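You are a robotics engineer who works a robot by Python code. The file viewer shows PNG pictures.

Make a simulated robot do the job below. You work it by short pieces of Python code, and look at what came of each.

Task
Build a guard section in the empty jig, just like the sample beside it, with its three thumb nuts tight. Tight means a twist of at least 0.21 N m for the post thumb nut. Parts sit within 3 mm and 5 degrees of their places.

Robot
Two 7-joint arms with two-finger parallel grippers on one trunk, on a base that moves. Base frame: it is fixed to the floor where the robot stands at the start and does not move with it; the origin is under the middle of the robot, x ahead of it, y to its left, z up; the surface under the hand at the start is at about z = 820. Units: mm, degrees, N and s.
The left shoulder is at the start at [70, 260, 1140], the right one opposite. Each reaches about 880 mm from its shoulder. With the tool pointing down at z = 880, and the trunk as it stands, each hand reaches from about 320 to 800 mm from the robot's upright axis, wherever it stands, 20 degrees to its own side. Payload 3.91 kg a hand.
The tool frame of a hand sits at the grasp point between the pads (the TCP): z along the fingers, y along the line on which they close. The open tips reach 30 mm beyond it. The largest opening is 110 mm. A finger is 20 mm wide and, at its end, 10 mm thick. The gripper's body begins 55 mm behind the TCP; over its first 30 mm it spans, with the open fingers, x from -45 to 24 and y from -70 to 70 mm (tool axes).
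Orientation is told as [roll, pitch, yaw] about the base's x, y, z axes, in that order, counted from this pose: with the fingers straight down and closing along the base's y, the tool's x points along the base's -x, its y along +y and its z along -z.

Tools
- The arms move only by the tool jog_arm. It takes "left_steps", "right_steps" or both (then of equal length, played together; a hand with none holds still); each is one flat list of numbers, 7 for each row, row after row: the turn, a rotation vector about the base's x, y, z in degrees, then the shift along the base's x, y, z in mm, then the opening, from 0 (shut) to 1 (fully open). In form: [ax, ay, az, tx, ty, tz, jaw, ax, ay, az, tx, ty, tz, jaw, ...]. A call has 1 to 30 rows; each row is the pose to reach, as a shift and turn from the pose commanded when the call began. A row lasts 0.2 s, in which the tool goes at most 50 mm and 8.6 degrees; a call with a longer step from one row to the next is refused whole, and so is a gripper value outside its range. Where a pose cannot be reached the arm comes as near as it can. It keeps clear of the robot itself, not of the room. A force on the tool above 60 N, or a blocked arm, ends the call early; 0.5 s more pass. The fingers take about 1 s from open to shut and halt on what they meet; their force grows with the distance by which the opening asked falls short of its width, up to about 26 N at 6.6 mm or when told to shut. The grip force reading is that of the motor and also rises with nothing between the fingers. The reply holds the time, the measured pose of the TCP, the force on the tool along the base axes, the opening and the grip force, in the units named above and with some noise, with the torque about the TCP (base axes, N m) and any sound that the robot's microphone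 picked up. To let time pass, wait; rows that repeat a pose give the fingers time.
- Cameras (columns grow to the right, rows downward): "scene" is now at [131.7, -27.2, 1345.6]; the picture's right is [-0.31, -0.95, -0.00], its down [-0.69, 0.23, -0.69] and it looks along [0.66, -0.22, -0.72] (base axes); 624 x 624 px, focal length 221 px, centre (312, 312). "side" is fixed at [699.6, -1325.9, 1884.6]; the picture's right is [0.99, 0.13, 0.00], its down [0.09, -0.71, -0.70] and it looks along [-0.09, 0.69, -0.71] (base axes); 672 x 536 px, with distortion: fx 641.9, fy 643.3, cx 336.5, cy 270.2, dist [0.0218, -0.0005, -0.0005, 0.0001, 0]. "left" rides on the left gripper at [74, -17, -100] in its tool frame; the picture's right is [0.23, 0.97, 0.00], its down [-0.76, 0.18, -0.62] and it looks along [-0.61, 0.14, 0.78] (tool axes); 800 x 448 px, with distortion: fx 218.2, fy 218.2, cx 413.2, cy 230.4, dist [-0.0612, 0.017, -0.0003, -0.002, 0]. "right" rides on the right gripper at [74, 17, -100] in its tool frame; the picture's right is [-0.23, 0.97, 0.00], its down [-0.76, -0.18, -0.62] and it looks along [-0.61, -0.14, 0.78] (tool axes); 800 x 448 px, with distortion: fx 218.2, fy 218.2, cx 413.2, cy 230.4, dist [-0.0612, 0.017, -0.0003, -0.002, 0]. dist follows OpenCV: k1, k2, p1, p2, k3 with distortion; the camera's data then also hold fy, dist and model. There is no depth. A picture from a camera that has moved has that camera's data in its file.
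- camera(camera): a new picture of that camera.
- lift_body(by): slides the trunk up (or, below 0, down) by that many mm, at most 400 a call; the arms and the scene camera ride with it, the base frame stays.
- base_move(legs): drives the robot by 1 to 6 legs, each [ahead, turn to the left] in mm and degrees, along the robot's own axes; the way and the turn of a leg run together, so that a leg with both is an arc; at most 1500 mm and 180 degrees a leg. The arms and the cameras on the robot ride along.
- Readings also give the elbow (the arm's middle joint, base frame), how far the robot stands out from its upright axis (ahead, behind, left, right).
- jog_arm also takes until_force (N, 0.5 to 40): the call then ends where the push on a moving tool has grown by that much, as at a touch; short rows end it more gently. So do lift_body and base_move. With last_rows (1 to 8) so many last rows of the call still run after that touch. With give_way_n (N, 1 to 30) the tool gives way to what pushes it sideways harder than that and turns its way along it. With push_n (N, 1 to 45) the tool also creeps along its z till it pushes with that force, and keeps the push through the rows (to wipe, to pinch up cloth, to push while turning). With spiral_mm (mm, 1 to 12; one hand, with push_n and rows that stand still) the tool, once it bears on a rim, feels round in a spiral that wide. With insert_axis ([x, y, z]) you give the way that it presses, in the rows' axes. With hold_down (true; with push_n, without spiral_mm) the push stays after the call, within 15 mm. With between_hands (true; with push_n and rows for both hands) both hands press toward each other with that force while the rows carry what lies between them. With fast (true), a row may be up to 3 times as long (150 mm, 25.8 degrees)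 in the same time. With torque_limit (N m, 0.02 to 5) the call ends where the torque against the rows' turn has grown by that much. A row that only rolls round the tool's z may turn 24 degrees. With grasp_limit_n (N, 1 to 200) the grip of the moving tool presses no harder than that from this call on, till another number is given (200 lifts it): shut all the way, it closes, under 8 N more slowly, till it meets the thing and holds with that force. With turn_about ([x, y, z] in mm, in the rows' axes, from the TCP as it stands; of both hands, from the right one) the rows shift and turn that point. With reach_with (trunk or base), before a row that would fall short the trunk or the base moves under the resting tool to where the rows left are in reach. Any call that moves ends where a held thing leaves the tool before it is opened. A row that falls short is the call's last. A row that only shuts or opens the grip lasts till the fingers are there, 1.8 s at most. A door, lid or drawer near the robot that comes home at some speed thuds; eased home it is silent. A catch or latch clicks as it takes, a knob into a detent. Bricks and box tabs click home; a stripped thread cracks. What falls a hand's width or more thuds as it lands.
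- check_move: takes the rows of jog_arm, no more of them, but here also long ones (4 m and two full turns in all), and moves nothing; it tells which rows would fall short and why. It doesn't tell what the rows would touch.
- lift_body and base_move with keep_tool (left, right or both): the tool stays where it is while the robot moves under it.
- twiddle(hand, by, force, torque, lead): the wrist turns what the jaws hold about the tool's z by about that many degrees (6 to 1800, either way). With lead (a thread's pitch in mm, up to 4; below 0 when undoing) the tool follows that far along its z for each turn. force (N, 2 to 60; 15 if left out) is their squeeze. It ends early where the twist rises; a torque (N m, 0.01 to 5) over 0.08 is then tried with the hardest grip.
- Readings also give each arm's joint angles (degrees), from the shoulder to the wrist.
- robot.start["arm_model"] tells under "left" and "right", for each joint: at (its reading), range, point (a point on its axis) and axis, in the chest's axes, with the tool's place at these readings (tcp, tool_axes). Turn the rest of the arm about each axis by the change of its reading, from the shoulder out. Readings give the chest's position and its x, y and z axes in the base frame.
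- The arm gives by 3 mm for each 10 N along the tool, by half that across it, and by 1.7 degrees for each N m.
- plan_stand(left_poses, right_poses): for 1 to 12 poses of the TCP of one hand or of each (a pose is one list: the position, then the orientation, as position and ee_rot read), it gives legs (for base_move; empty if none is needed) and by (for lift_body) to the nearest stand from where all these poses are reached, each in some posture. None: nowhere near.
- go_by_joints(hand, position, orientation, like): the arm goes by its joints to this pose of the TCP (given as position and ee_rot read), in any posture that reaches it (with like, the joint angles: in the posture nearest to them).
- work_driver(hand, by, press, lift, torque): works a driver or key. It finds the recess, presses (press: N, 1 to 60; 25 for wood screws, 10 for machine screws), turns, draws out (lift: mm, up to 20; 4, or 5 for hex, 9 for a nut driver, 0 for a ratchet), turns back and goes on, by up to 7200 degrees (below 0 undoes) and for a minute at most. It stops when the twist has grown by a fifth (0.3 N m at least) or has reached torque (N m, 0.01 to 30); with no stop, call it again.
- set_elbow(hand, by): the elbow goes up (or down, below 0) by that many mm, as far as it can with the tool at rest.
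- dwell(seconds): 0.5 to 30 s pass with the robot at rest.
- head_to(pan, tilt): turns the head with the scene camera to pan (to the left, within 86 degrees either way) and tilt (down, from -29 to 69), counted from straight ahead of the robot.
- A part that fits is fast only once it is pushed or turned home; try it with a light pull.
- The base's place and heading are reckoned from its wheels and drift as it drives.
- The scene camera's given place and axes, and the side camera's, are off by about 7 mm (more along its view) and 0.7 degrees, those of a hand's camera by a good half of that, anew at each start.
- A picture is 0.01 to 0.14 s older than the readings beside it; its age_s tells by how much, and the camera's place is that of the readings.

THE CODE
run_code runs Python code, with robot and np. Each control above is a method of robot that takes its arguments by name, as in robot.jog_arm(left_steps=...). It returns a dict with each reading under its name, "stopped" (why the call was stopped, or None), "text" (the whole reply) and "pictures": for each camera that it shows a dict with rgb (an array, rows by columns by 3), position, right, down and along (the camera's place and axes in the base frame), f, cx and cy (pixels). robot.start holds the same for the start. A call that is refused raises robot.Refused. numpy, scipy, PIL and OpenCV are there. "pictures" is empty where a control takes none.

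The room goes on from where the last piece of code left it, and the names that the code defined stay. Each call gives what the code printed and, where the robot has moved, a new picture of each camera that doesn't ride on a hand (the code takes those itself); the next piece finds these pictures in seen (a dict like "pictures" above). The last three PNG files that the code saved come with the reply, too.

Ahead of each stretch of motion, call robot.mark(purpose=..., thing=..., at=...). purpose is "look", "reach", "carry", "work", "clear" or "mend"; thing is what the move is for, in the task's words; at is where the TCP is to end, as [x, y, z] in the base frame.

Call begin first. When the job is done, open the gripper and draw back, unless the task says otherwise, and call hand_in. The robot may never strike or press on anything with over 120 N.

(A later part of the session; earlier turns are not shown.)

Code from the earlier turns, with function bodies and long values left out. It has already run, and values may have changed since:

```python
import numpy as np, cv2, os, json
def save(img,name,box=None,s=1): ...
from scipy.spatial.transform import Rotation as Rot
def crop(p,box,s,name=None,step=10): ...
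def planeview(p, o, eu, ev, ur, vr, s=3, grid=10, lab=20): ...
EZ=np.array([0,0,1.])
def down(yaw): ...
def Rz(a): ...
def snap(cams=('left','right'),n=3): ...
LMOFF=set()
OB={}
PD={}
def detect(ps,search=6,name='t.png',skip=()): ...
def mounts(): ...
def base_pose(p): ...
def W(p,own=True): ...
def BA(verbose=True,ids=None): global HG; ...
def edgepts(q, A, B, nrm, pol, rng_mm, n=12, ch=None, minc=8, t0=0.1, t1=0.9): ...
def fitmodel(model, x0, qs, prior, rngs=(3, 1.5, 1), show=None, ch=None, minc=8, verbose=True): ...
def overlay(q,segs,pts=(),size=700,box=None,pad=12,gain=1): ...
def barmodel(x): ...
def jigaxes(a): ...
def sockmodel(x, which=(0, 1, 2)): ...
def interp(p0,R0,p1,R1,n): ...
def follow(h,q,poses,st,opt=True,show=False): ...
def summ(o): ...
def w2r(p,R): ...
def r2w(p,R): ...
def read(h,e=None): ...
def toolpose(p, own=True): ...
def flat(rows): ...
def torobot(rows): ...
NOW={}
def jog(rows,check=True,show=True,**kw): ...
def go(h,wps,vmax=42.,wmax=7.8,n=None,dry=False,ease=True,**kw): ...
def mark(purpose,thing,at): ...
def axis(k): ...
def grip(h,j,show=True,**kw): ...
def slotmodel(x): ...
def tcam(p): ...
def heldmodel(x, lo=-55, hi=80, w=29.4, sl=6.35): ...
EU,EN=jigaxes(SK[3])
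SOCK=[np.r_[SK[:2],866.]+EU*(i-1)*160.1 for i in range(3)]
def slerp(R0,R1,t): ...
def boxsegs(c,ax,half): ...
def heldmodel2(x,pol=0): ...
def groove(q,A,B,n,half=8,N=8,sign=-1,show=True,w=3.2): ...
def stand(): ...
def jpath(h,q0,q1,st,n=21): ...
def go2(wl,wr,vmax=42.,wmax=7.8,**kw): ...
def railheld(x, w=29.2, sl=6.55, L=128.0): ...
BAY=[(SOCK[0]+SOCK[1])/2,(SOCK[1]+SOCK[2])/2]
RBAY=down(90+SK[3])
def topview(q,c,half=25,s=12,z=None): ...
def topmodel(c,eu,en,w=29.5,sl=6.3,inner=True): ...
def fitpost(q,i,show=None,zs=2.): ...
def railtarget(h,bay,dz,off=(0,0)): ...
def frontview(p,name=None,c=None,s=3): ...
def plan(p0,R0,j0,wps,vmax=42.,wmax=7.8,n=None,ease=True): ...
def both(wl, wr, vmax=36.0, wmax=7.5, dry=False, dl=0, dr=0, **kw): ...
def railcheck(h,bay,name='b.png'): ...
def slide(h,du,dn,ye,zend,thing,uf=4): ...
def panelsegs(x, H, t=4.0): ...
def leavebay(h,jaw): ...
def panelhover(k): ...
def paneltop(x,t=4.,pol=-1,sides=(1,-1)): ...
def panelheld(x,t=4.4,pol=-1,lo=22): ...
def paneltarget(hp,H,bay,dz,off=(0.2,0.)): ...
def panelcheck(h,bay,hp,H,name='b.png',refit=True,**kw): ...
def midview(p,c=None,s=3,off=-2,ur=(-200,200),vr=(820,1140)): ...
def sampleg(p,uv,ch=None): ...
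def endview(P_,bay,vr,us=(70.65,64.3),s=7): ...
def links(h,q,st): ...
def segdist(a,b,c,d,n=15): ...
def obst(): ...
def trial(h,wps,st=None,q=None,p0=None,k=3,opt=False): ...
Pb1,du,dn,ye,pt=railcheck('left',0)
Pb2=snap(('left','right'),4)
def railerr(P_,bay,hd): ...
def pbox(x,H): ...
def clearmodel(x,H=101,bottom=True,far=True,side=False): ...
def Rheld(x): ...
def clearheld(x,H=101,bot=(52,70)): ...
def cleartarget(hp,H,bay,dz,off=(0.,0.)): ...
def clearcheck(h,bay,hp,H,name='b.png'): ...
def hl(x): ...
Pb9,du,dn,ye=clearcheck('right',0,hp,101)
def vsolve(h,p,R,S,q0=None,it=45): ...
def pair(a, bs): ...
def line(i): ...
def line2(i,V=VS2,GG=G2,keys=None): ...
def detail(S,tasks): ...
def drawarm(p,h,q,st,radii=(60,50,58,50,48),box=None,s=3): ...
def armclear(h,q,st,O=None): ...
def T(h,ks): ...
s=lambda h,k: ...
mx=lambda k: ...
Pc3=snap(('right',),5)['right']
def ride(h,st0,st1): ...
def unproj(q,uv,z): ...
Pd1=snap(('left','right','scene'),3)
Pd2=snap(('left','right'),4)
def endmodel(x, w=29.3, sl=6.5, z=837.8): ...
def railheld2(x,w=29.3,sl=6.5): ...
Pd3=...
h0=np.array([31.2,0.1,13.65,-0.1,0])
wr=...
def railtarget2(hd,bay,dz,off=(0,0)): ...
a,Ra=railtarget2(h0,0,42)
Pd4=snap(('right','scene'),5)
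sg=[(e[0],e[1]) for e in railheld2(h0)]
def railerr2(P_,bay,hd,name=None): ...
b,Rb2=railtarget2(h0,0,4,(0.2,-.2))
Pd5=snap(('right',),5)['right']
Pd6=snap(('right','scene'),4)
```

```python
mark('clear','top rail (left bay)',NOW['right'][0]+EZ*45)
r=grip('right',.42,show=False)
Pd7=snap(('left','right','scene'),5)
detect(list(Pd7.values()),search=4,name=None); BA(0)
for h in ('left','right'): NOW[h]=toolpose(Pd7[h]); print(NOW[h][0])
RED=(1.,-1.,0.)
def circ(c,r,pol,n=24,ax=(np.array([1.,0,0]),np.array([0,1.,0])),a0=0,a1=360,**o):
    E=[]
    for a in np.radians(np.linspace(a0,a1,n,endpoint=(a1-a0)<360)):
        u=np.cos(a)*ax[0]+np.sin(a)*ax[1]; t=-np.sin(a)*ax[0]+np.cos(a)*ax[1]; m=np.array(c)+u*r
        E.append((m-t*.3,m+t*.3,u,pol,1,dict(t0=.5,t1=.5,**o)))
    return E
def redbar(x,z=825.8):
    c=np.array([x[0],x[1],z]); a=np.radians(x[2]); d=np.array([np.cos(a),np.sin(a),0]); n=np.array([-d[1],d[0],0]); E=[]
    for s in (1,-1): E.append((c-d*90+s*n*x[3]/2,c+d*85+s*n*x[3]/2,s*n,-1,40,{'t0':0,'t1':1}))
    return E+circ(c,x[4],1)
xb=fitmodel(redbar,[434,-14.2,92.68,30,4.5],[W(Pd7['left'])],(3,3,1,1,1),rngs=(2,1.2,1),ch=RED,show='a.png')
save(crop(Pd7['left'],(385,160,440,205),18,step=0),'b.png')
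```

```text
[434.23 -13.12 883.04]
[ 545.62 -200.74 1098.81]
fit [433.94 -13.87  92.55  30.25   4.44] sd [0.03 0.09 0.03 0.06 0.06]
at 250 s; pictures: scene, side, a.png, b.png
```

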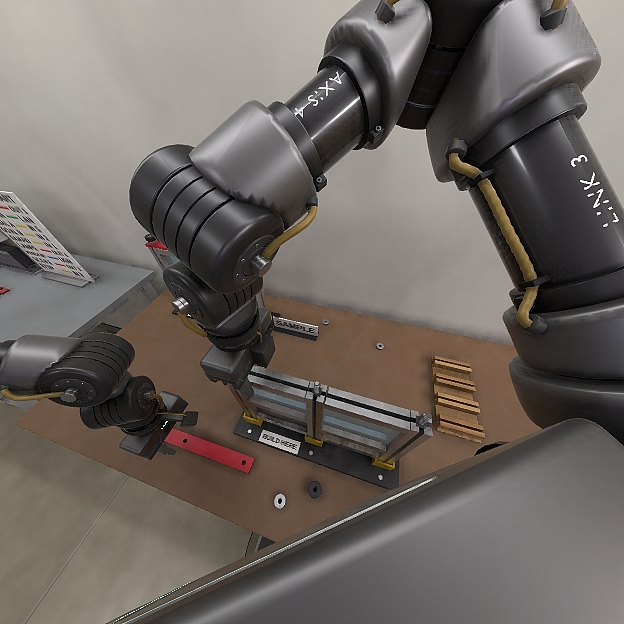

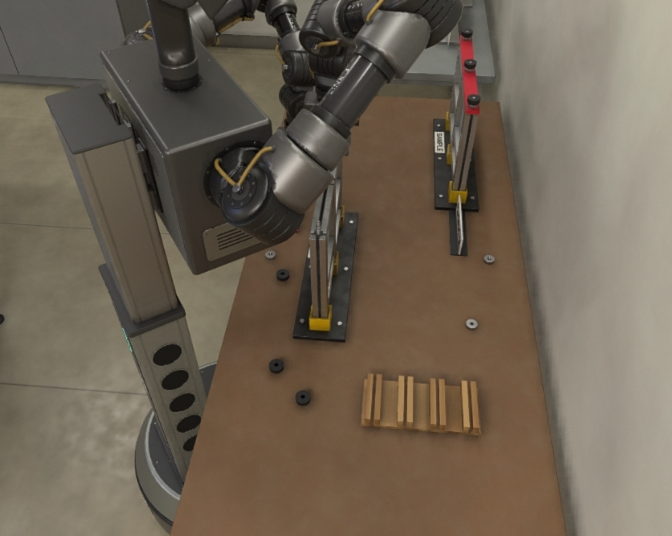

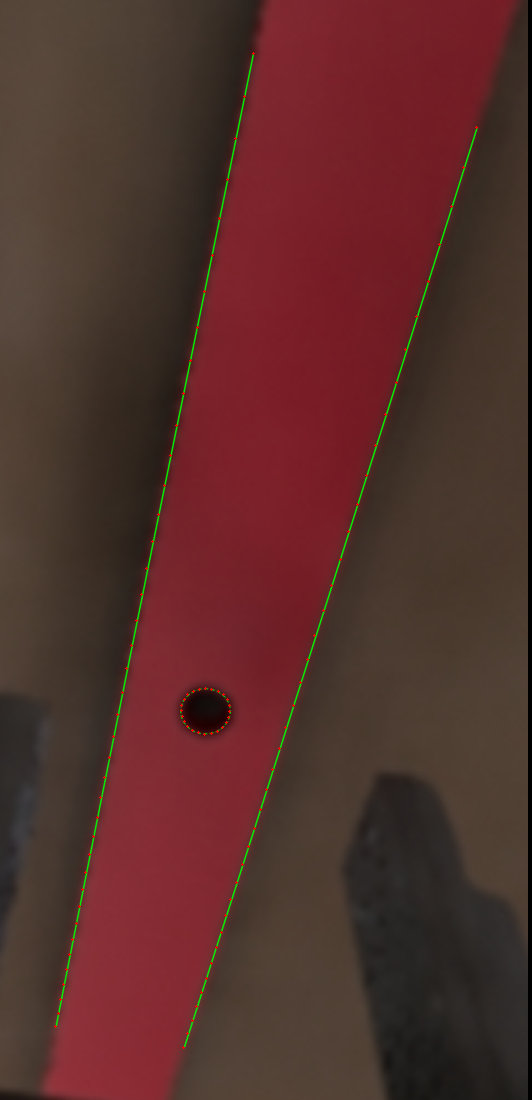

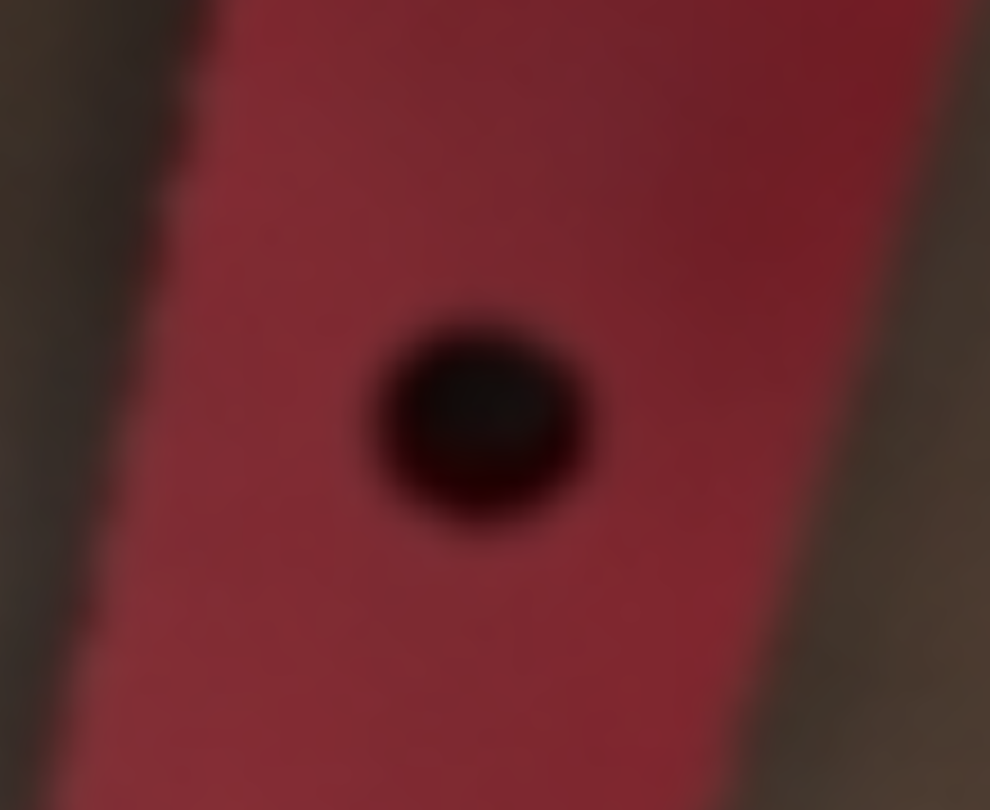

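```python
pl=np.r_[xb[:2],848.3]; Rl=down(xb[2]); pr,Rr=NOW['right']
mark('reach','red bar',pl)
rl=plan(*NOW['left'],.46,[(pl+EZ*5,Rl,.46,5),(pl,Rl,.46,1.6)],5.,7.8)
rr=plan(*NOW['right'],.42,[(pr+EZ*48,Rr,.42,5)],5.,7.8,n=len(rl)); print(len(rl),len(rr),np.round(rl[:,5],1))
r=jog({'left':rl,'right':rr},until_force=2.5)
Pd8=snap(('left',),4)['left']; save(crop(Pd8,(330,120,500,280),6,step=0),'a.png')
```

```text
10 11 [ -3.9  -8.8 -13.7 -18.6 -23.5 -28.4 -30.7 -32.2 -33.8 -34.7]
Traceback (most recent call last):
  File "code146", line 5, in <module>
    r=jog({'left':rl,'right':rr},until_force=2.5)
  File "code29", line 45, in jog
    c=robot.check_move(**args)
Refused: give rows for one hand, or as many for the one as for the other
at 250 s; pictures: none, as the robot has not moved
```

```python
rr=plan(*NOW['right'],.42,[(pr+EZ*44,Rr,.42,5)],5.,7.8,n=len(rl)); print(len(rl),len(rr))
r=jog({'left':rl,'right':rr},until_force=2.5)
Pd8=snap(('left',),4)['left']; save(crop(Pd8,(330,120,500,280),6,step=0),'a.png')
```

```text
10 10
t=253.1 stop=stopped in row 10 (left hand): the force on the tool changed by as much as was asked; the commanded pose now lies on the row's line, as far along as the tool got
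 L p=[438.9, -9.9, 850.0] e=[-0.2, 0.1, 92.3] F=[0.4, 0.1, -0.1] T=[0.01, 0.01, 0.04] w=50.4 g=0.1 q=[92, 30, -126, 128, -60, -19, -123]
 R p=[548.9, -197.0, 1141.1] e=[0.0, 0.4, -88.1] F=[0.6, -0.1, -0.7] T=[-0.03, 0.0, -0.03] w=46.0 g=0.2 q=[133, 0, -101, 120, -56, 31, -19]
 base [279.6, -411.0, 37.2] chest [279.9, -413.0, 1238.3]
 left joints allow a turn about the tool's z of: [50.0, -290.0]
 right joints allow a turn about the tool's z of: [190.0, -150.0]
 stops so far: 1, the hardest at 64 N
 stopped in row 10 (left hand): the force on the tool changed by as much as was asked; the commanded pose now lies on the row's line, as far along as the tool got
  left aim [433.94 -13.87 848.3 ] read [434.75 -13.77 850.  ] rot err [-0.09 -0.2  -0.13]
  right aim [ 545.62 -200.74 1142.81] read [ 545.13 -200.65 1141.1 ] rot err [ 0.07 -0.16 -0.01]
at 253 s; pictures: scene, side, a.png
```

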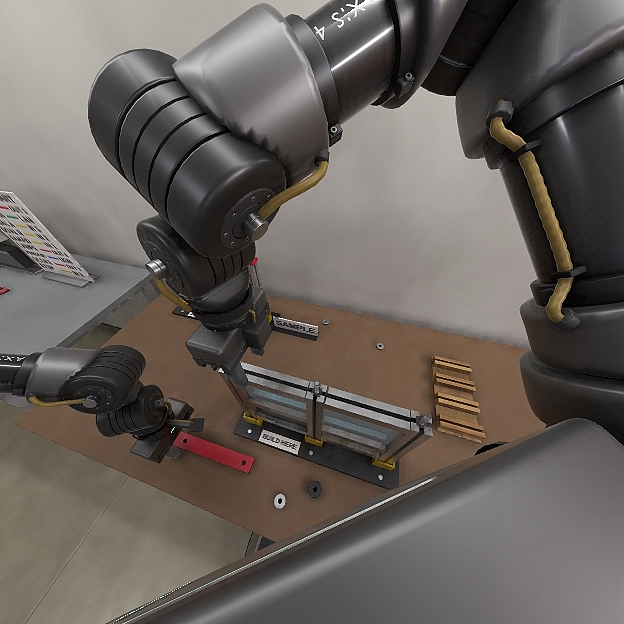

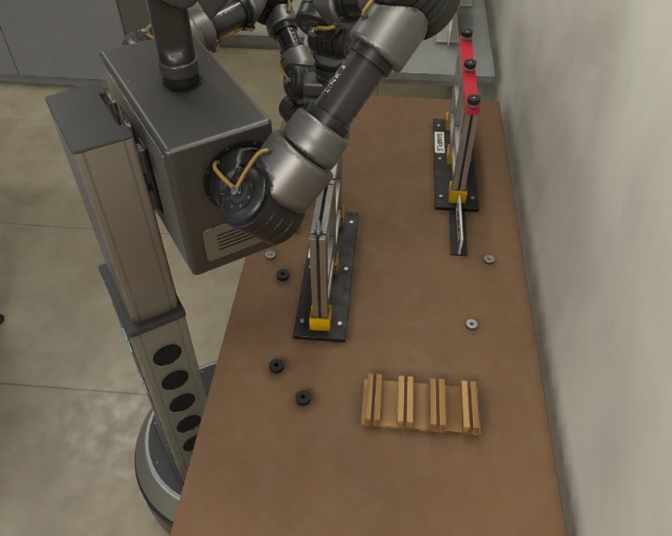

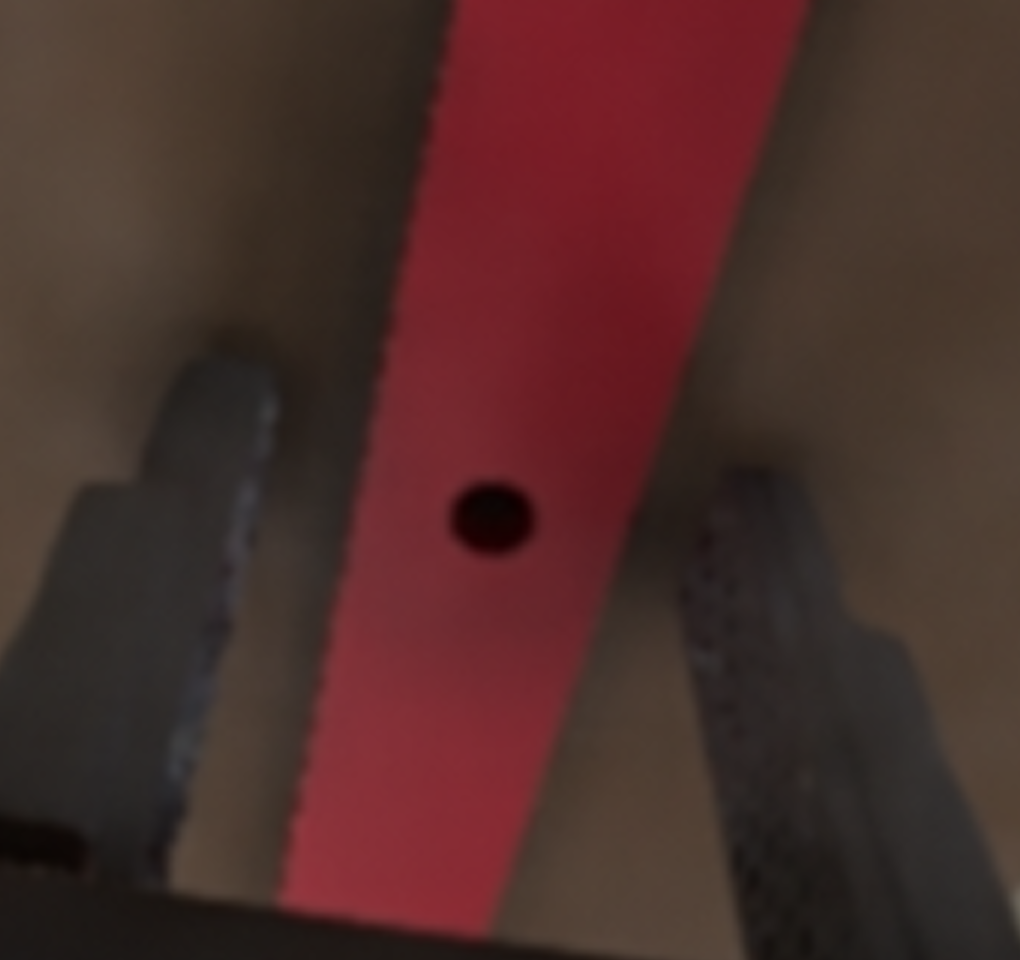

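```python
r=grip('left',0)
Pd9=snap(('left',),5)['left']
def barheld(x,w=30.2):
    # tool frame: middle hole's top (x,y,z), yaw, pitch, hole radius
    R=Rot.from_euler('zy',x[3:5],degrees=True).as_matrix(); d,n=R[:,0],R[:,1]; c=np.array(x[:3]); E=[]
    for s in (1,-1): E.append((c+d*16+s*n*w/2,c+d*85+s*n*w/2,s*n,-1,30,{'t0':0,'t1':1}))
    return E+circ(c,x[5],1,ax=(d,n))
hb_=fitmodel(barheld,[0,0,24.2,0,0,4.45],[tcam(Pd9)],(3,1,1,1,.1,.3),rngs=(2,1.2,1),ch=RED,show='a.png')
LMOFF|={'h1','h2','h3'}
```

```text
t=253.9 stop=None
 L p=[438.9, -10.2, 849.9] e=[-0.2, 0.1, 92.3] F=[-0.5, 0.2, 0.5] T=[0.04, 0.04, 0.04] w=30.0 g=26.0 q=[92, 29, -126, 128, -60, -19, -123]
 R p=[548.8, -196.9, 1141.1] e=[0.0, 0.4, -88.1] F=[0.2, -0.1, -0.1] T=[-0.02, -0.02, 0.0] w=46.0 g=0.1 q=[133, 0, -101, 120, -56, 31, -19]
 base [279.6, -411.0, 37.3] chest [279.9, -412.8, 1238.3]
 left_mean force: [-0.85, 0.42, 0.53]
 right_mean force: [0.12, -0.16, -0.01]
 left joints allow a turn about the tool's z of: [50.0, -290.0]
 stops so far: 1, the hardest at 64 N
  left aim [434.75 -13.77 850.  ] read [434.75 -14.07 849.9 ] rot err [0. 0. 0.]
fit [ 0.26 -0.18 23.76 -0.16 -0.01  4.52] sd [0.15 0.07 0.21 0.06 0.1  0.06]
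at 254 s; pictures: scene, side, a.png
```

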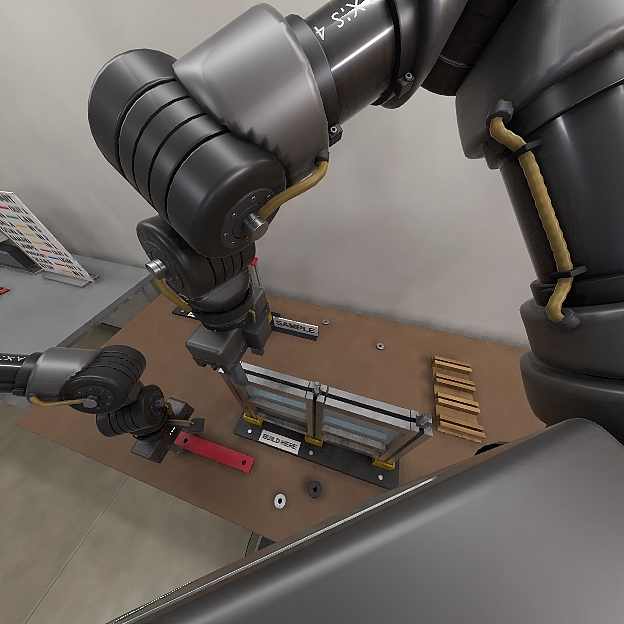

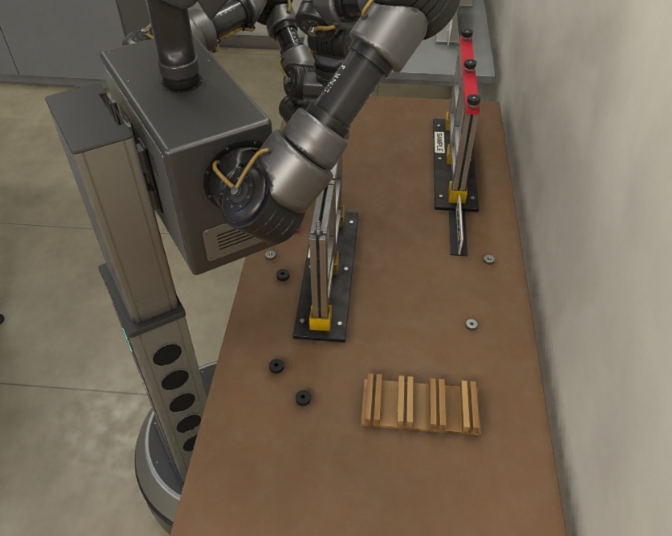

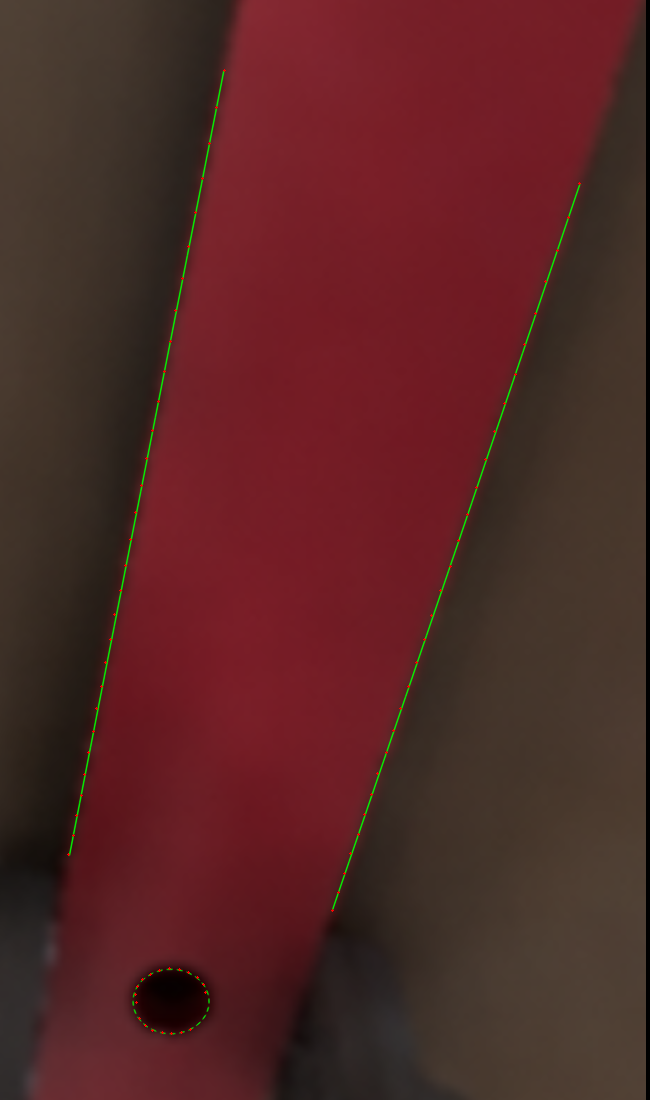

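```python
Pe0=snap(('right','scene'),8)
detect(list(Pe0.values()),search=4,name=None); BA(0); print({c:(list(OB[p['id']]),PD.get(p['id'])) for c,p in Pe0.items()})
def studview(q,i,z,half=12,s=16): return planeview(q,np.r_[SOCK[i][:2],z],EU,EN,(-half,half),(-half,half),s,grid=2,lab=4)
row1=np.hstack([studview(W(p),0,1116) for p in (Pe0['right'],Pd7['right'],Pd4['right'])])
row2=np.hstack([studview(W(Pe0['scene']),1,1116),studview(W(Pe0['scene']),2,1116),studview(W(Pd1['scene']),0,1116)])
row3=np.hstack([studview(W(Pc3),2,1116),studview(W(Pb9),1,1116),studview(W(Pb1),1,1116)])
save(np.vstack([row1,row2,row3]),'a.png')
save(np.hstack([planeview(W(Pb2['left']),np.r_[SOCK[1][:2],0],(EU+EN*.0),EZ,(-15,15),(1080,1125),20,grid=5,lab=5),planeview(W(Pd2['left']),np.r_[SOCK[1][:2],0],(EU+EN*.0),EZ,(-15,15),(1080,1125),20,grid=5,lab=5)]),'b.png')
```

```text
{'right': (['j1f', 'j2f', 'j3f', 'n1', 'w1', 'w2', 'w3'], array([-0.01,  0.02, -0.05,  0.02,  0.08, -0.01])), 'scene': (['j1n', 'j2n', 'j3n', 'n1', 's1', 'w1', 'w2', 'w3'], array([-0.03,  0.02,  0.01, -0.05,  0.13, -0.01]))}
at 254 s; pictures: a.png, b.png
```

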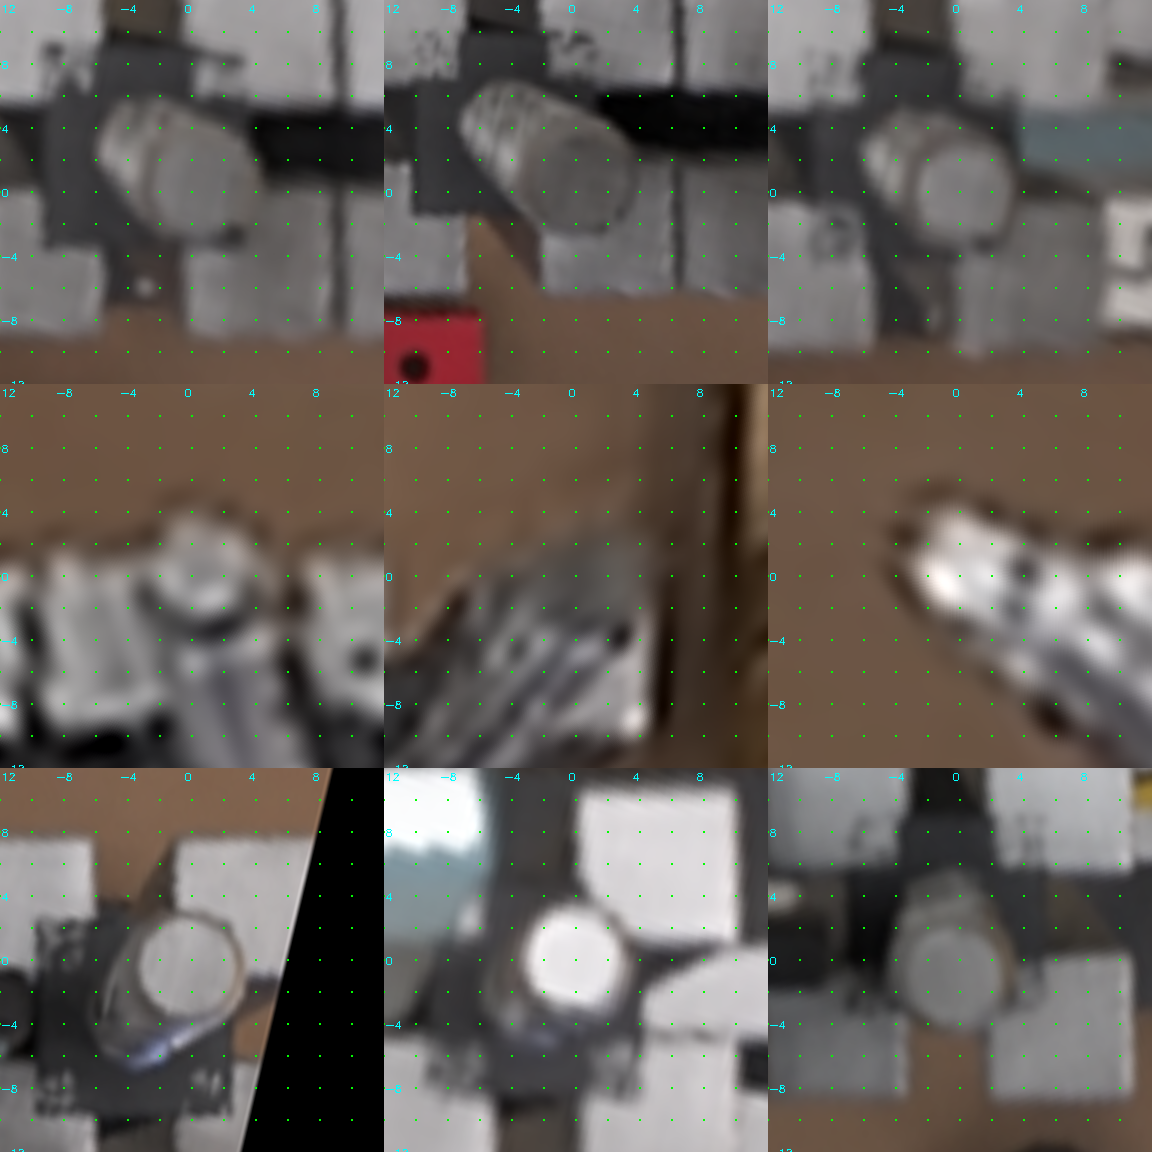

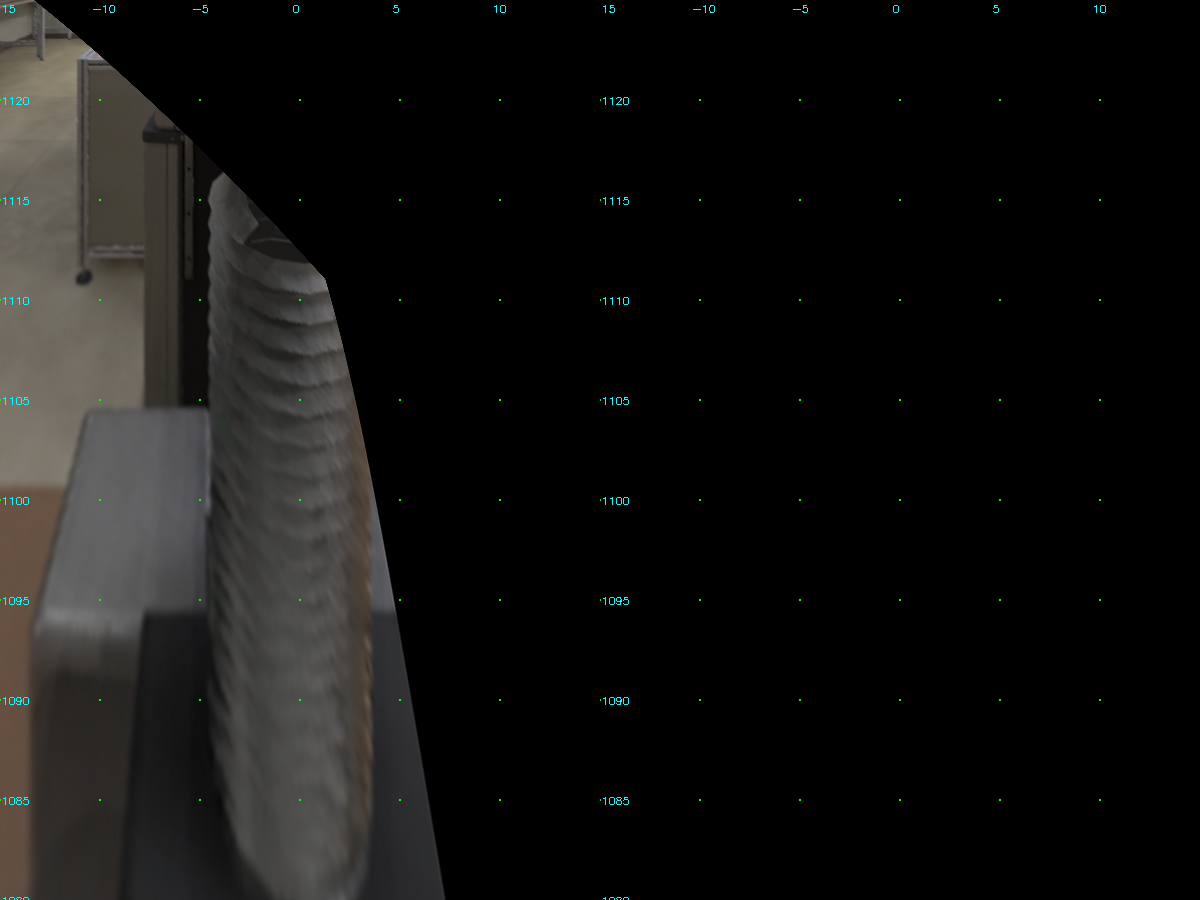

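```python
STOP=1116.
def bartarget(hb,dz,off=(0.4,0.1),yaw=0.):
    R=Rz(yaw)@RBAY@Rz(-hb[3]); m=np.array([hb[0],hb[1],hb[2]+6.3])
    return np.r_[SOCK[1][:2],STOP+dz]+EU*off[0]+EN*off[1]-R@m,R
a,Ra=bartarget(hb_,22); b,_=bartarget(hb_,5); print(a,b)
pl,Rl=NOW['left']; NOW['right']=pr,Rr=toolpose(Pe0['right'])
wl=[(pl+EZ*20,Rl,0,12),(np.array([452,-10,960.]),Rl,0),(np.array([472,-20,1090.]),Rl,0),(np.array([495,-90,1172.]),Ra,0),(np.array([532,-235,1175.]),Ra,0),(a,Ra,0,22),(b,Ra,0,8)]
WAIT=np.array([785,-480,1160.])
wr=[(np.r_[pr[:2],1168]+EN*25,Rr,.42),(np.array([700,-300,1175.]),down(262),.42),(WAIT,down(250),.42)]
ql,_=trial('left',wl,k=3,opt=True); qr,_=trial('right',wr,k=3,opt=True)
print(links('right',qr,stand())[0].round()); print(links('left',ql,stand())[0].round())
o=both(wl,wr,dry=True)
```

```text
[ 549.69 -313.81 1168.06] [ 549.69 -313.81 1151.06]
   [435 -14 859] [  93   30 -124  129  -62  -18 -122] m 15 j4 err 0.0 self 196 (105, 'wr/post0')
   [443 -12 920] [ 103   30 -124  133  -62  -10 -117] m 11 j4 err 0.0 self 185 (102, 'wr/post0')
   [ 464  -14 1039] [ 123   29 -121  135  -60   11 -114] m 9 j4 err 0.0 self 198 (104, 'fl/post0')
   [ 485  -53 1149] [ 138   24 -115  131  -58   30 -109] m 13 j4 err 0.0 self 170 (124, 'fl/post0')
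   [ 515 -163 1174] [ 140   10 -105  127  -53   35  -92] m 17 j4 err 0.0 self 111 (111, 'fl/post0')
   [ 535 -248 1175] [140  -2 -98 121 -52  36 -83] m 21 j2 err 0.0 self 79 (121, 'fl/post1')
   [ 549 -309 1171] [140 -11 -94 115 -52  37 -79] m 12 j2 err 0.0 self 55 (104, 'fl/post1')
   [ 550 -314 1151] [138 -12 -95 116 -52  34 -78] m 11 j2 err 0.0 self 55 (85, 'fl/post1')
   [ 550 -314 1151] [138 -12 -95 116 -52  34 -78] m 11 j2 err 0.0 self 55 (85, 'fl/post1')
   [ 556 -200 1157] [ 135    1 -103  119  -56   33  -21] m 24 j2 err 0.0 self 123 (98, 'fl/post0')
   [ 652 -247 1174] [ 139   14 -112  121  -57   36  -31] m 23 j4 err 0.0 self 164 (147, 'fl/post1')
   [ 725 -336 1174] [ 143   29 -120  128  -61   35  -37] m 16 j4 err 0.0 self 198 (175, 'upper/post2')
   [ 774 -439 1165] [ 149   46 -128  133  -70   33  -45] m 11 j4 err 0.0 self 224 (183, 'upper/post2')
   [ 785 -480 1160] [ 153   52 -132  135  -74   33  -49] m 9 j4 err 0.0 self 232 (185, 'upper/post2')
[[ 446. -523. 1238.]
 [ 490. -581. 1238.]
 [ 570. -632. 1300.]
 [ 769. -725. 1451.]
 [ 746. -495. 1415.]
 [ 785. -480. 1350.]
 [ 785. -480. 1295.]
 [ 785. -480. 1160.]]
[[ 218. -225. 1238.]
 [ 174. -168. 1238.]
 [ 247. -142. 1321.]
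 [ 436. -107. 1506.]
 [ 507. -306. 1405.]
 [ 550. -314. 1341.]
 [ 550. -314. 1286.]
 [ 550. -314. 1151.]]
{'left': 23, 'right': 13}
every row is in reach
at 254 s; pictures: scene, side
```

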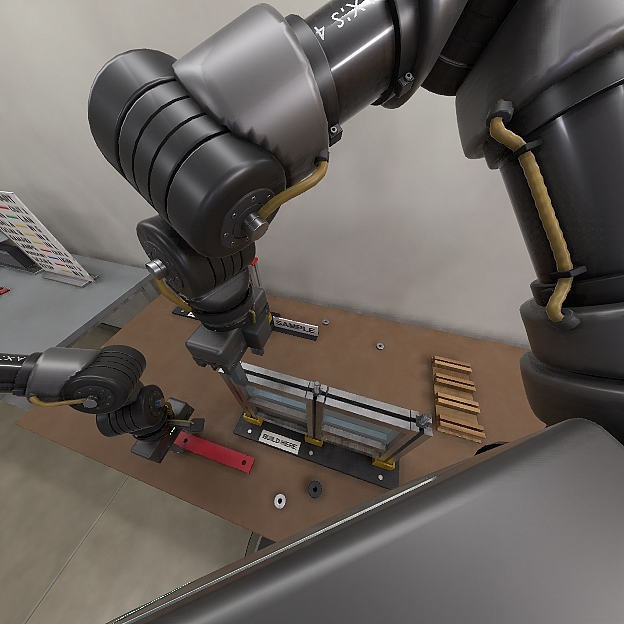

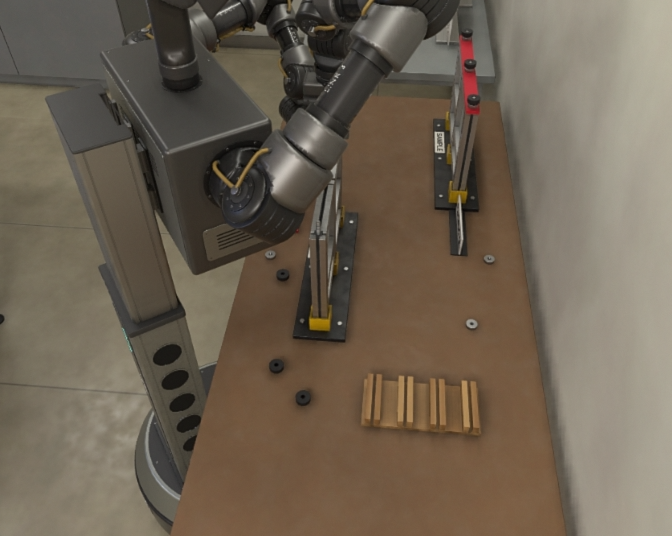

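```python
WAIT=np.array([795,-475,1155.]); wr[-1]=(WAIT,down(250),.42)
mark('carry','red bar',b-EZ*35)
r=both(wl,wr)
Pe1=snap(('left','right','scene'),6)
detect(list(Pe1.values()),search=4,name='t.png'); BA(0); print({c:(list(OB[p['id']]),PD.get(p['id'])) for c,p in Pe1.items()})
save(np.vstack([Pe1['left']['rgb'],Pe1['right']['rgb']]),'a.png')
```

```text
{'left': 23, 'right': 13}
t=259.1 stop=None
 L p=[554.5, -311.8, 1151.5] e=[0.2, -0.2, 92.2] F=[-0.8, -0.5, -1.6] T=[-0.04, -0.01, 0.01] w=30.1 g=25.9 q=[134, -12, -91, 115, -60, 33, -79]
 R p=[798.1, -471.9, 1154.7] e=[-0.1, -0.3, -109.8] F=[-0.7, 0.6, 0.2] T=[-0.03, -0.04, -0.01] w=46.0 g=0.1 q=[147, 53, -126, 132, -78, 32, -51]
 base [279.6, -411.0, 37.2] chest [280.1, -413.0, 1238.3]
 left joints allow a turn about the tool's z of: [100.0, -250.0]
 right joints allow a turn about the tool's z of: [220.0, -120.0]
 stops so far: 1, the hardest at 64 N
  left aim [ 549.69 -313.81 1151.06] read [ 550.96 -315.44 1151.5 ] rot err [0.19 0.21 0.23]
  right aim [ 795. -475. 1155.] read [ 794.89 -475.04 1154.7 ] rot err [-0.25  0.2   0.32]
{'left': (['j2f', 'n1', 's3', 'w1', 'w3'], array([-0.03,  0.04, -0.04,  0.08,  0.42,  0.07])), 'right': (['j2f', 'j3f', 'n2', 'w2'], array([ 0.03,  0.05, -0.01,  0.4 ,  0.06, -0.28])), 'scene': (['j1n', 'j2n', 'j3n', 'n1', 's1', 's2', 's3', 'w1', 'w2'], array([-0.02,  0.01,  0.01,  0.21,  0.15, -0.34]))}
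at 259 s; pictures: scene, side, t.png, a.png
```

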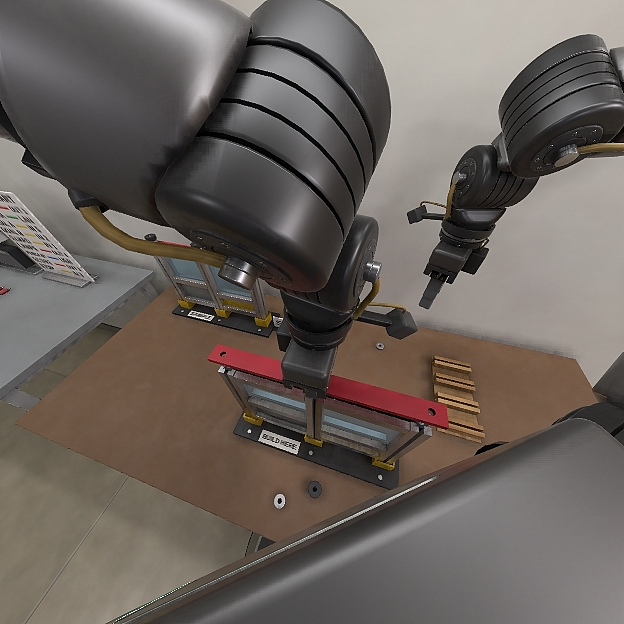

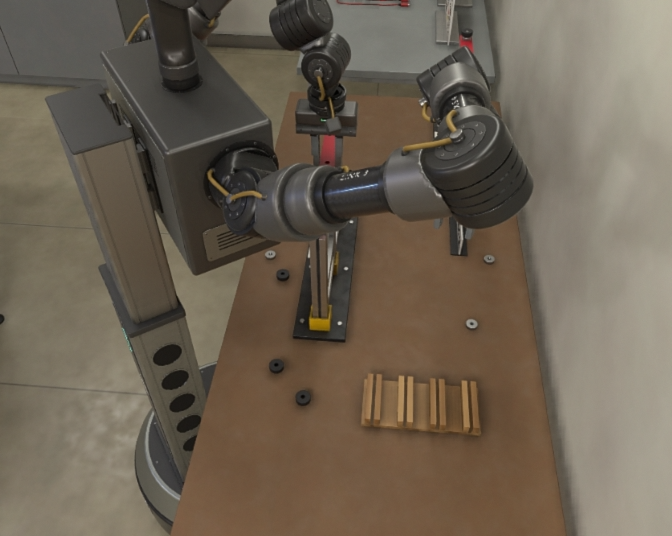

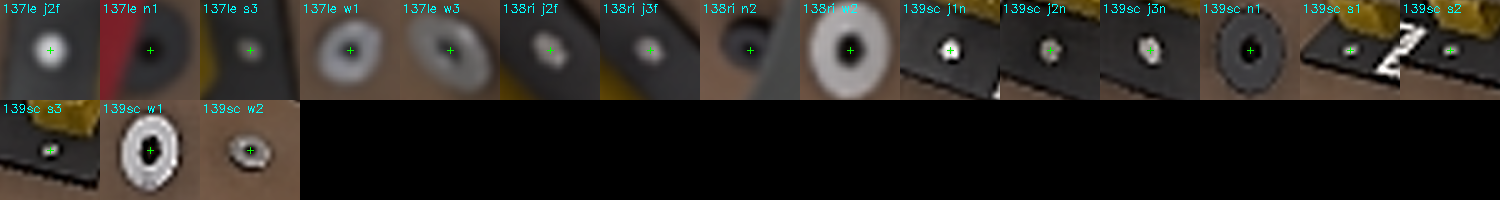

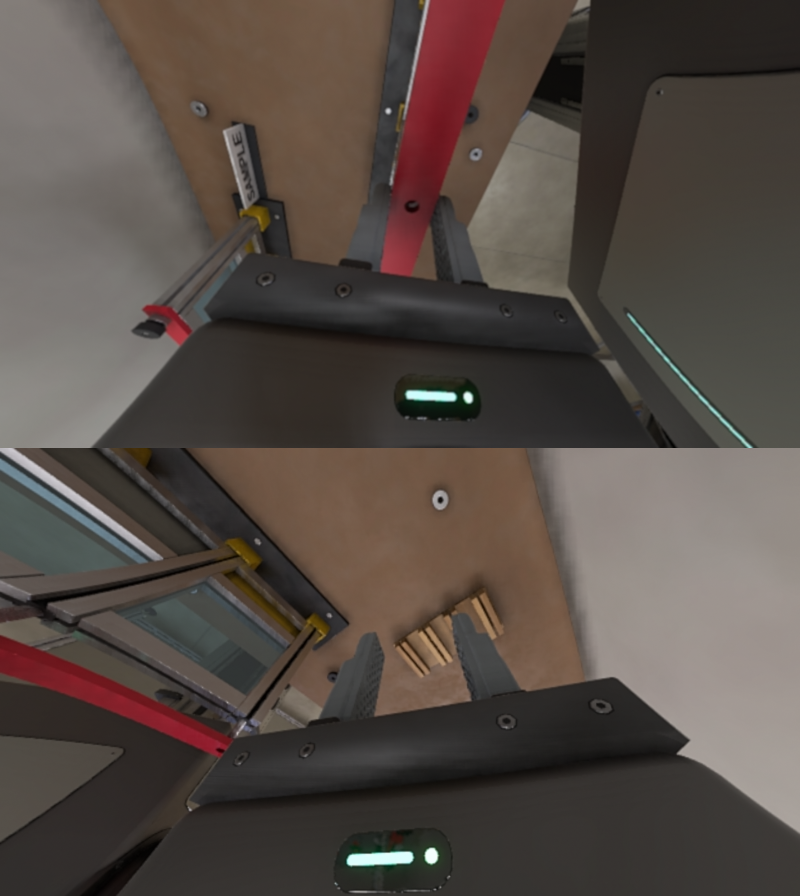

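```python
def barfit(P,hb0,name='b.png'):
    hb=fitmodel(barheld,hb0,[tcam(P['left'])],(3,1,.2,1,.1,.05),rngs=(1.5,1),ch=RED)
    p,R=toolpose(P['left']); Rh=R@Rot.from_euler('zy',hb0[3:5],degrees=True).as_matrix(); c=p+R@hb0[:3]; d=c-np.r_[SOCK[1][:2],0]
    x0=np.array([d@EU,d@EN,c[2],np.degrees(np.arctan2(Rh[:,0]@EN,Rh[:,0]@EU)),np.degrees(np.arcsin(Rh[2,0]))]); print('by the left hand: EU,EN,z,yaw,pitch',x0)
    def m(x,w=30.1,t=6.3):
        c=np.r_[SOCK[1][:2],x[2]]+EU*x[0]+EN*x[1]; ya,pi=np.radians(x[3:5]); d=(EU*np.cos(ya)+EN*np.sin(ya))*np.cos(pi)+EZ*np.sin(pi); n=np.cross(EZ,d); n/=np.linalg.norm(n); u=np.cross(d,n); E=[]
        for s in (1,-1):
            E+=circ(c+s*d*160,4.5,1,16,ax=(d,n),only=(0,))
            E.append((c+s*d*40+n*w/2,c+s*d*175+n*w/2,n,-1,20,{'only':(0,)})); E.append((c+s*d*40-n*w/2-u*t,c+s*d*175-n*w/2-u*t,-n,-1,20,{'only':(0,)}))
        E.append((c+d*15-n*w/2,c+d*165-n*w/2,-n,-1,20,{'only':(1,)})); E.append((c+d*15+n*w/2-u*t,c+d*165+n*w/2-u*t,n,-1,20,{'only':(1,)}))
        return E
    qs=[W(P['scene'])]+([W(P['right'])] if 'right' in P else [])
    x=fitmodel(m,x0,qs,(3,3,3,1,1),rngs=(2.5,1.5,1),ch=RED,show=name)
    return x0,x,m
x0,x,m=barfit(Pe1,hb_)
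q=W(Pe1['scene']); zt=x[2]
save(np.vstack([np.hstack([studview(q,i,zt,half=22,s=12) for i in (0,2)]),np.hstack([studview(W(Pd1['scene']),0,1116,half=22,s=12),studview(W(Pe0['scene']),2,1116,half=22,s=12)])]),'a.png')
save(np.clip(planeview(W(Pe1['right']),np.r_[SOCK[1][:2],0],EU,EZ,(-20,190),(1070,1140),6,grid=5,lab=10)*1.5,0,255).astype(np.uint8),'c.png')
```

```text
fit [-0.32 -0.15 24.82 -0.02 -0.04  4.56] sd [0.19 0.07 0.23 0.07 0.11 0.08]
by the left hand: EU,EN,z,yaw,pitch [   1.12   -0.14 1127.33    0.26   -0.16]
fit [   1.5     0.27 1126.65    0.16   -0.05] sd [0.17 0.07 0.11 0.04 0.07]
at 259 s; pictures: b.png, a.png, c.png
```

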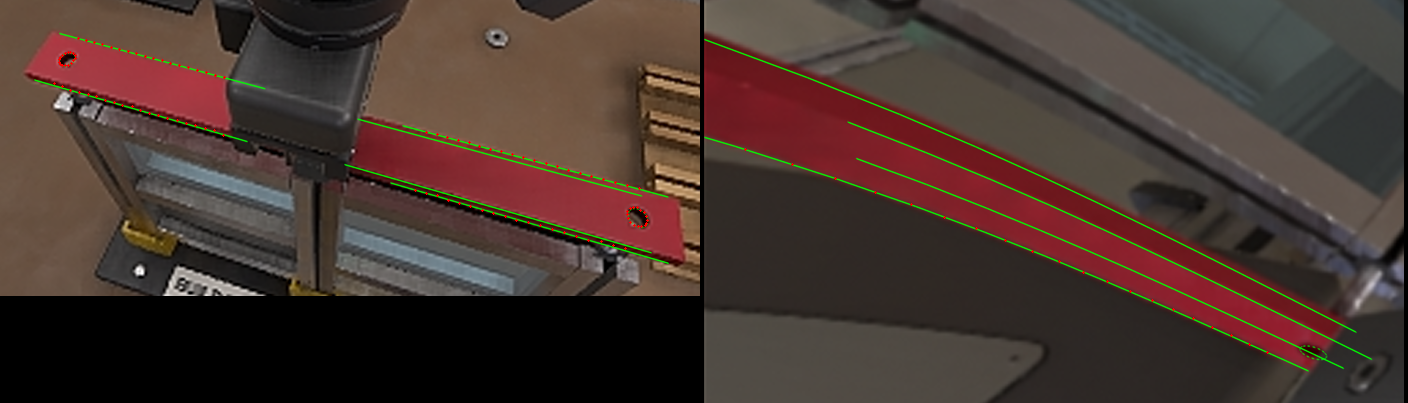

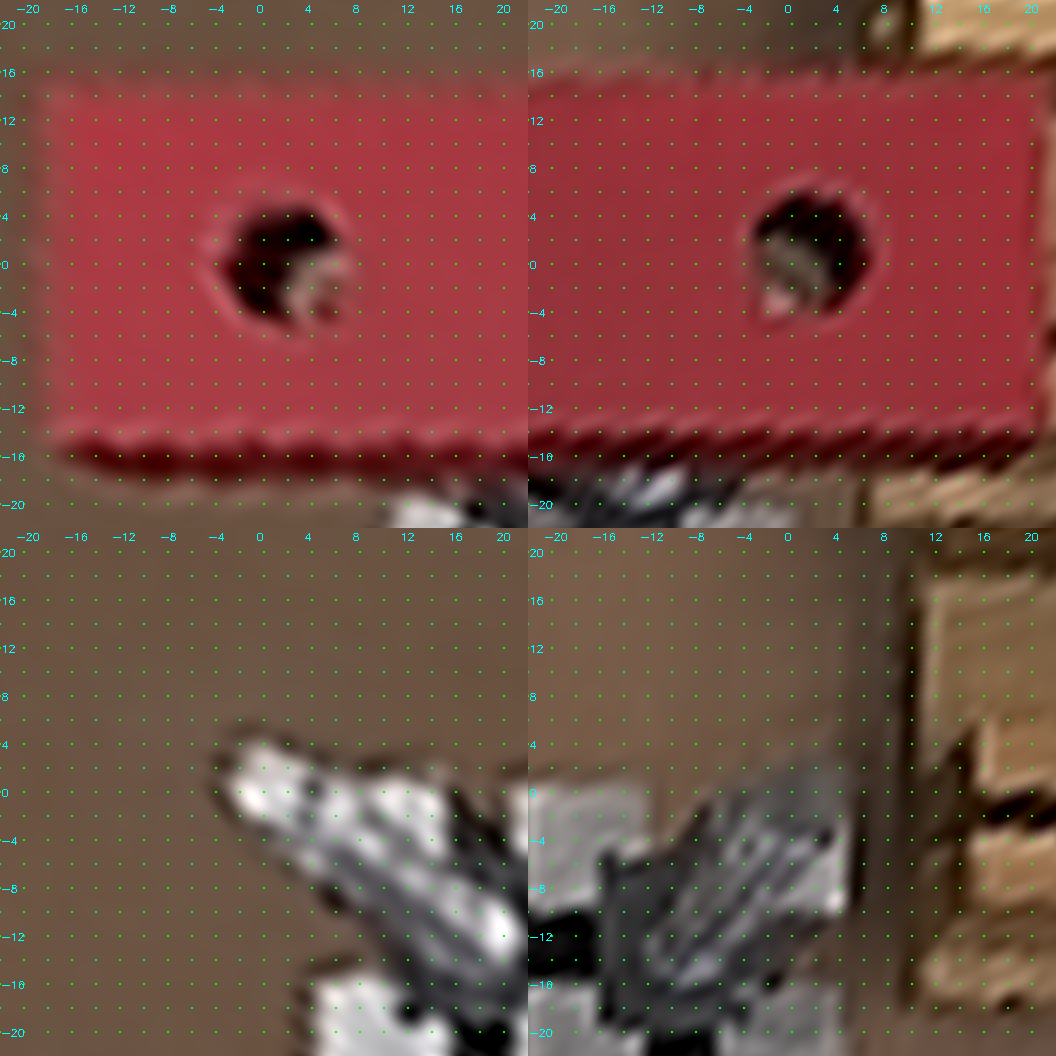

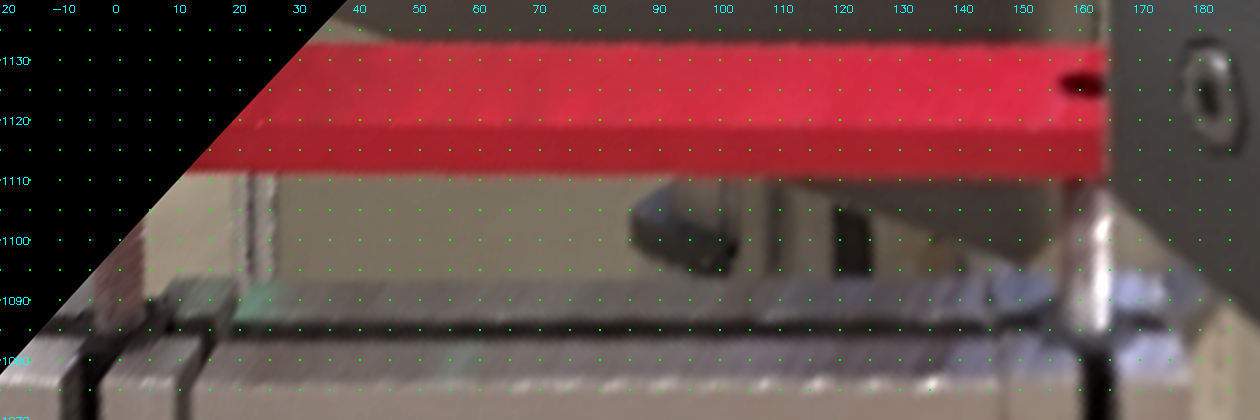

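```python
NOW['left']=p,R=toolpose(Pe1['left'])
r=go('left',[(p-EU*.6-EN*.1-EZ*1.8,Rz(-.35)@R,0)],vmax=6,until_force=3)
Pe2=snap(('left','right','scene'),6)
detect(list(Pe2.values()),search=4,name=None,skip=('n1','n2')); BA(0); print({c:(list(OB[p['id']]),PD.get(p['id'])) for c,p in Pe2.items()})
x0,x,m=barfit(Pe2,hb_)
q=W(Pe2['scene']); zt=x[2]
save(np.hstack([studview(q,i,zt,half=22,s=12) for i in (0,2)]),'a.png')
save(np.clip(planeview(W(Pe2['right']),np.r_[SOCK[1][:2],0],EU,EZ,(120,190),(1070,1140),10,grid=5,lab=10)*1.5,0,255).astype(np.uint8),'c.png')
```

```text
t=259.8 stop=None
 L p=[551.6, -310.1, 1148.8] e=[0.2, -0.1, 91.8] F=[-0.4, -0.6, -1.8] T=[-0.02, 0.02, 0.0] w=30.1 g=25.6 q=[133, -12, -91, 115, -60, 33, -79]
 R p=[798.5, -471.6, 1154.4] e=[-0.1, -0.3, -109.8] F=[0.0, 0.7, -0.3] T=[0.02, 0.03, -0.02] w=46.0 g=0.0 q=[147, 53, -126, 132, -78, 32, -51]
 base [279.6, -411.0, 37.2] chest [280.3, -413.0, 1238.3]
 left joints allow a turn about the tool's z of: [90.0, -250.0]
 stops so far: 1, the hardest at 64 N
  left aim [ 549.44 -314.   1149.29] read [ 548.09 -313.75 1148.8 ] rot err [-0.05  0.01 -0.07]
{'left': (['j2f', 's3', 'w1', 'w3'], array([ 0.03, -0.1 , -0.03, -0.34,  0.15, -0.49])), 'right': (['j2f', 'j3f', 'w2'], array([ 0.08, -0.01,  0.03,  0.18, -0.21, -0.18])), 'scene': (['j1n', 'j2n', 'j3n', 's1', 's2', 's3', 'w1', 'w2'], array([-0.02,  0.02,  0.01,  0.02,  0.14, -0.21]))}
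fit [-0.33 -0.07 24.91 -0.09 -0.02  4.63] sd [0.19 0.07 0.23 0.07 0.1  0.09]
by the left hand: EU,EN,z,yaw,pitch [   0.21   -1.29 1125.28   -0.29   -0.11]
fit [   0.94   -0.36 1124.98   -0.36   -0.06] sd [0.2  0.09 0.13 0.05 0.08]
at 260 s; pictures: scene, side, b.png, a.png, c.png
```

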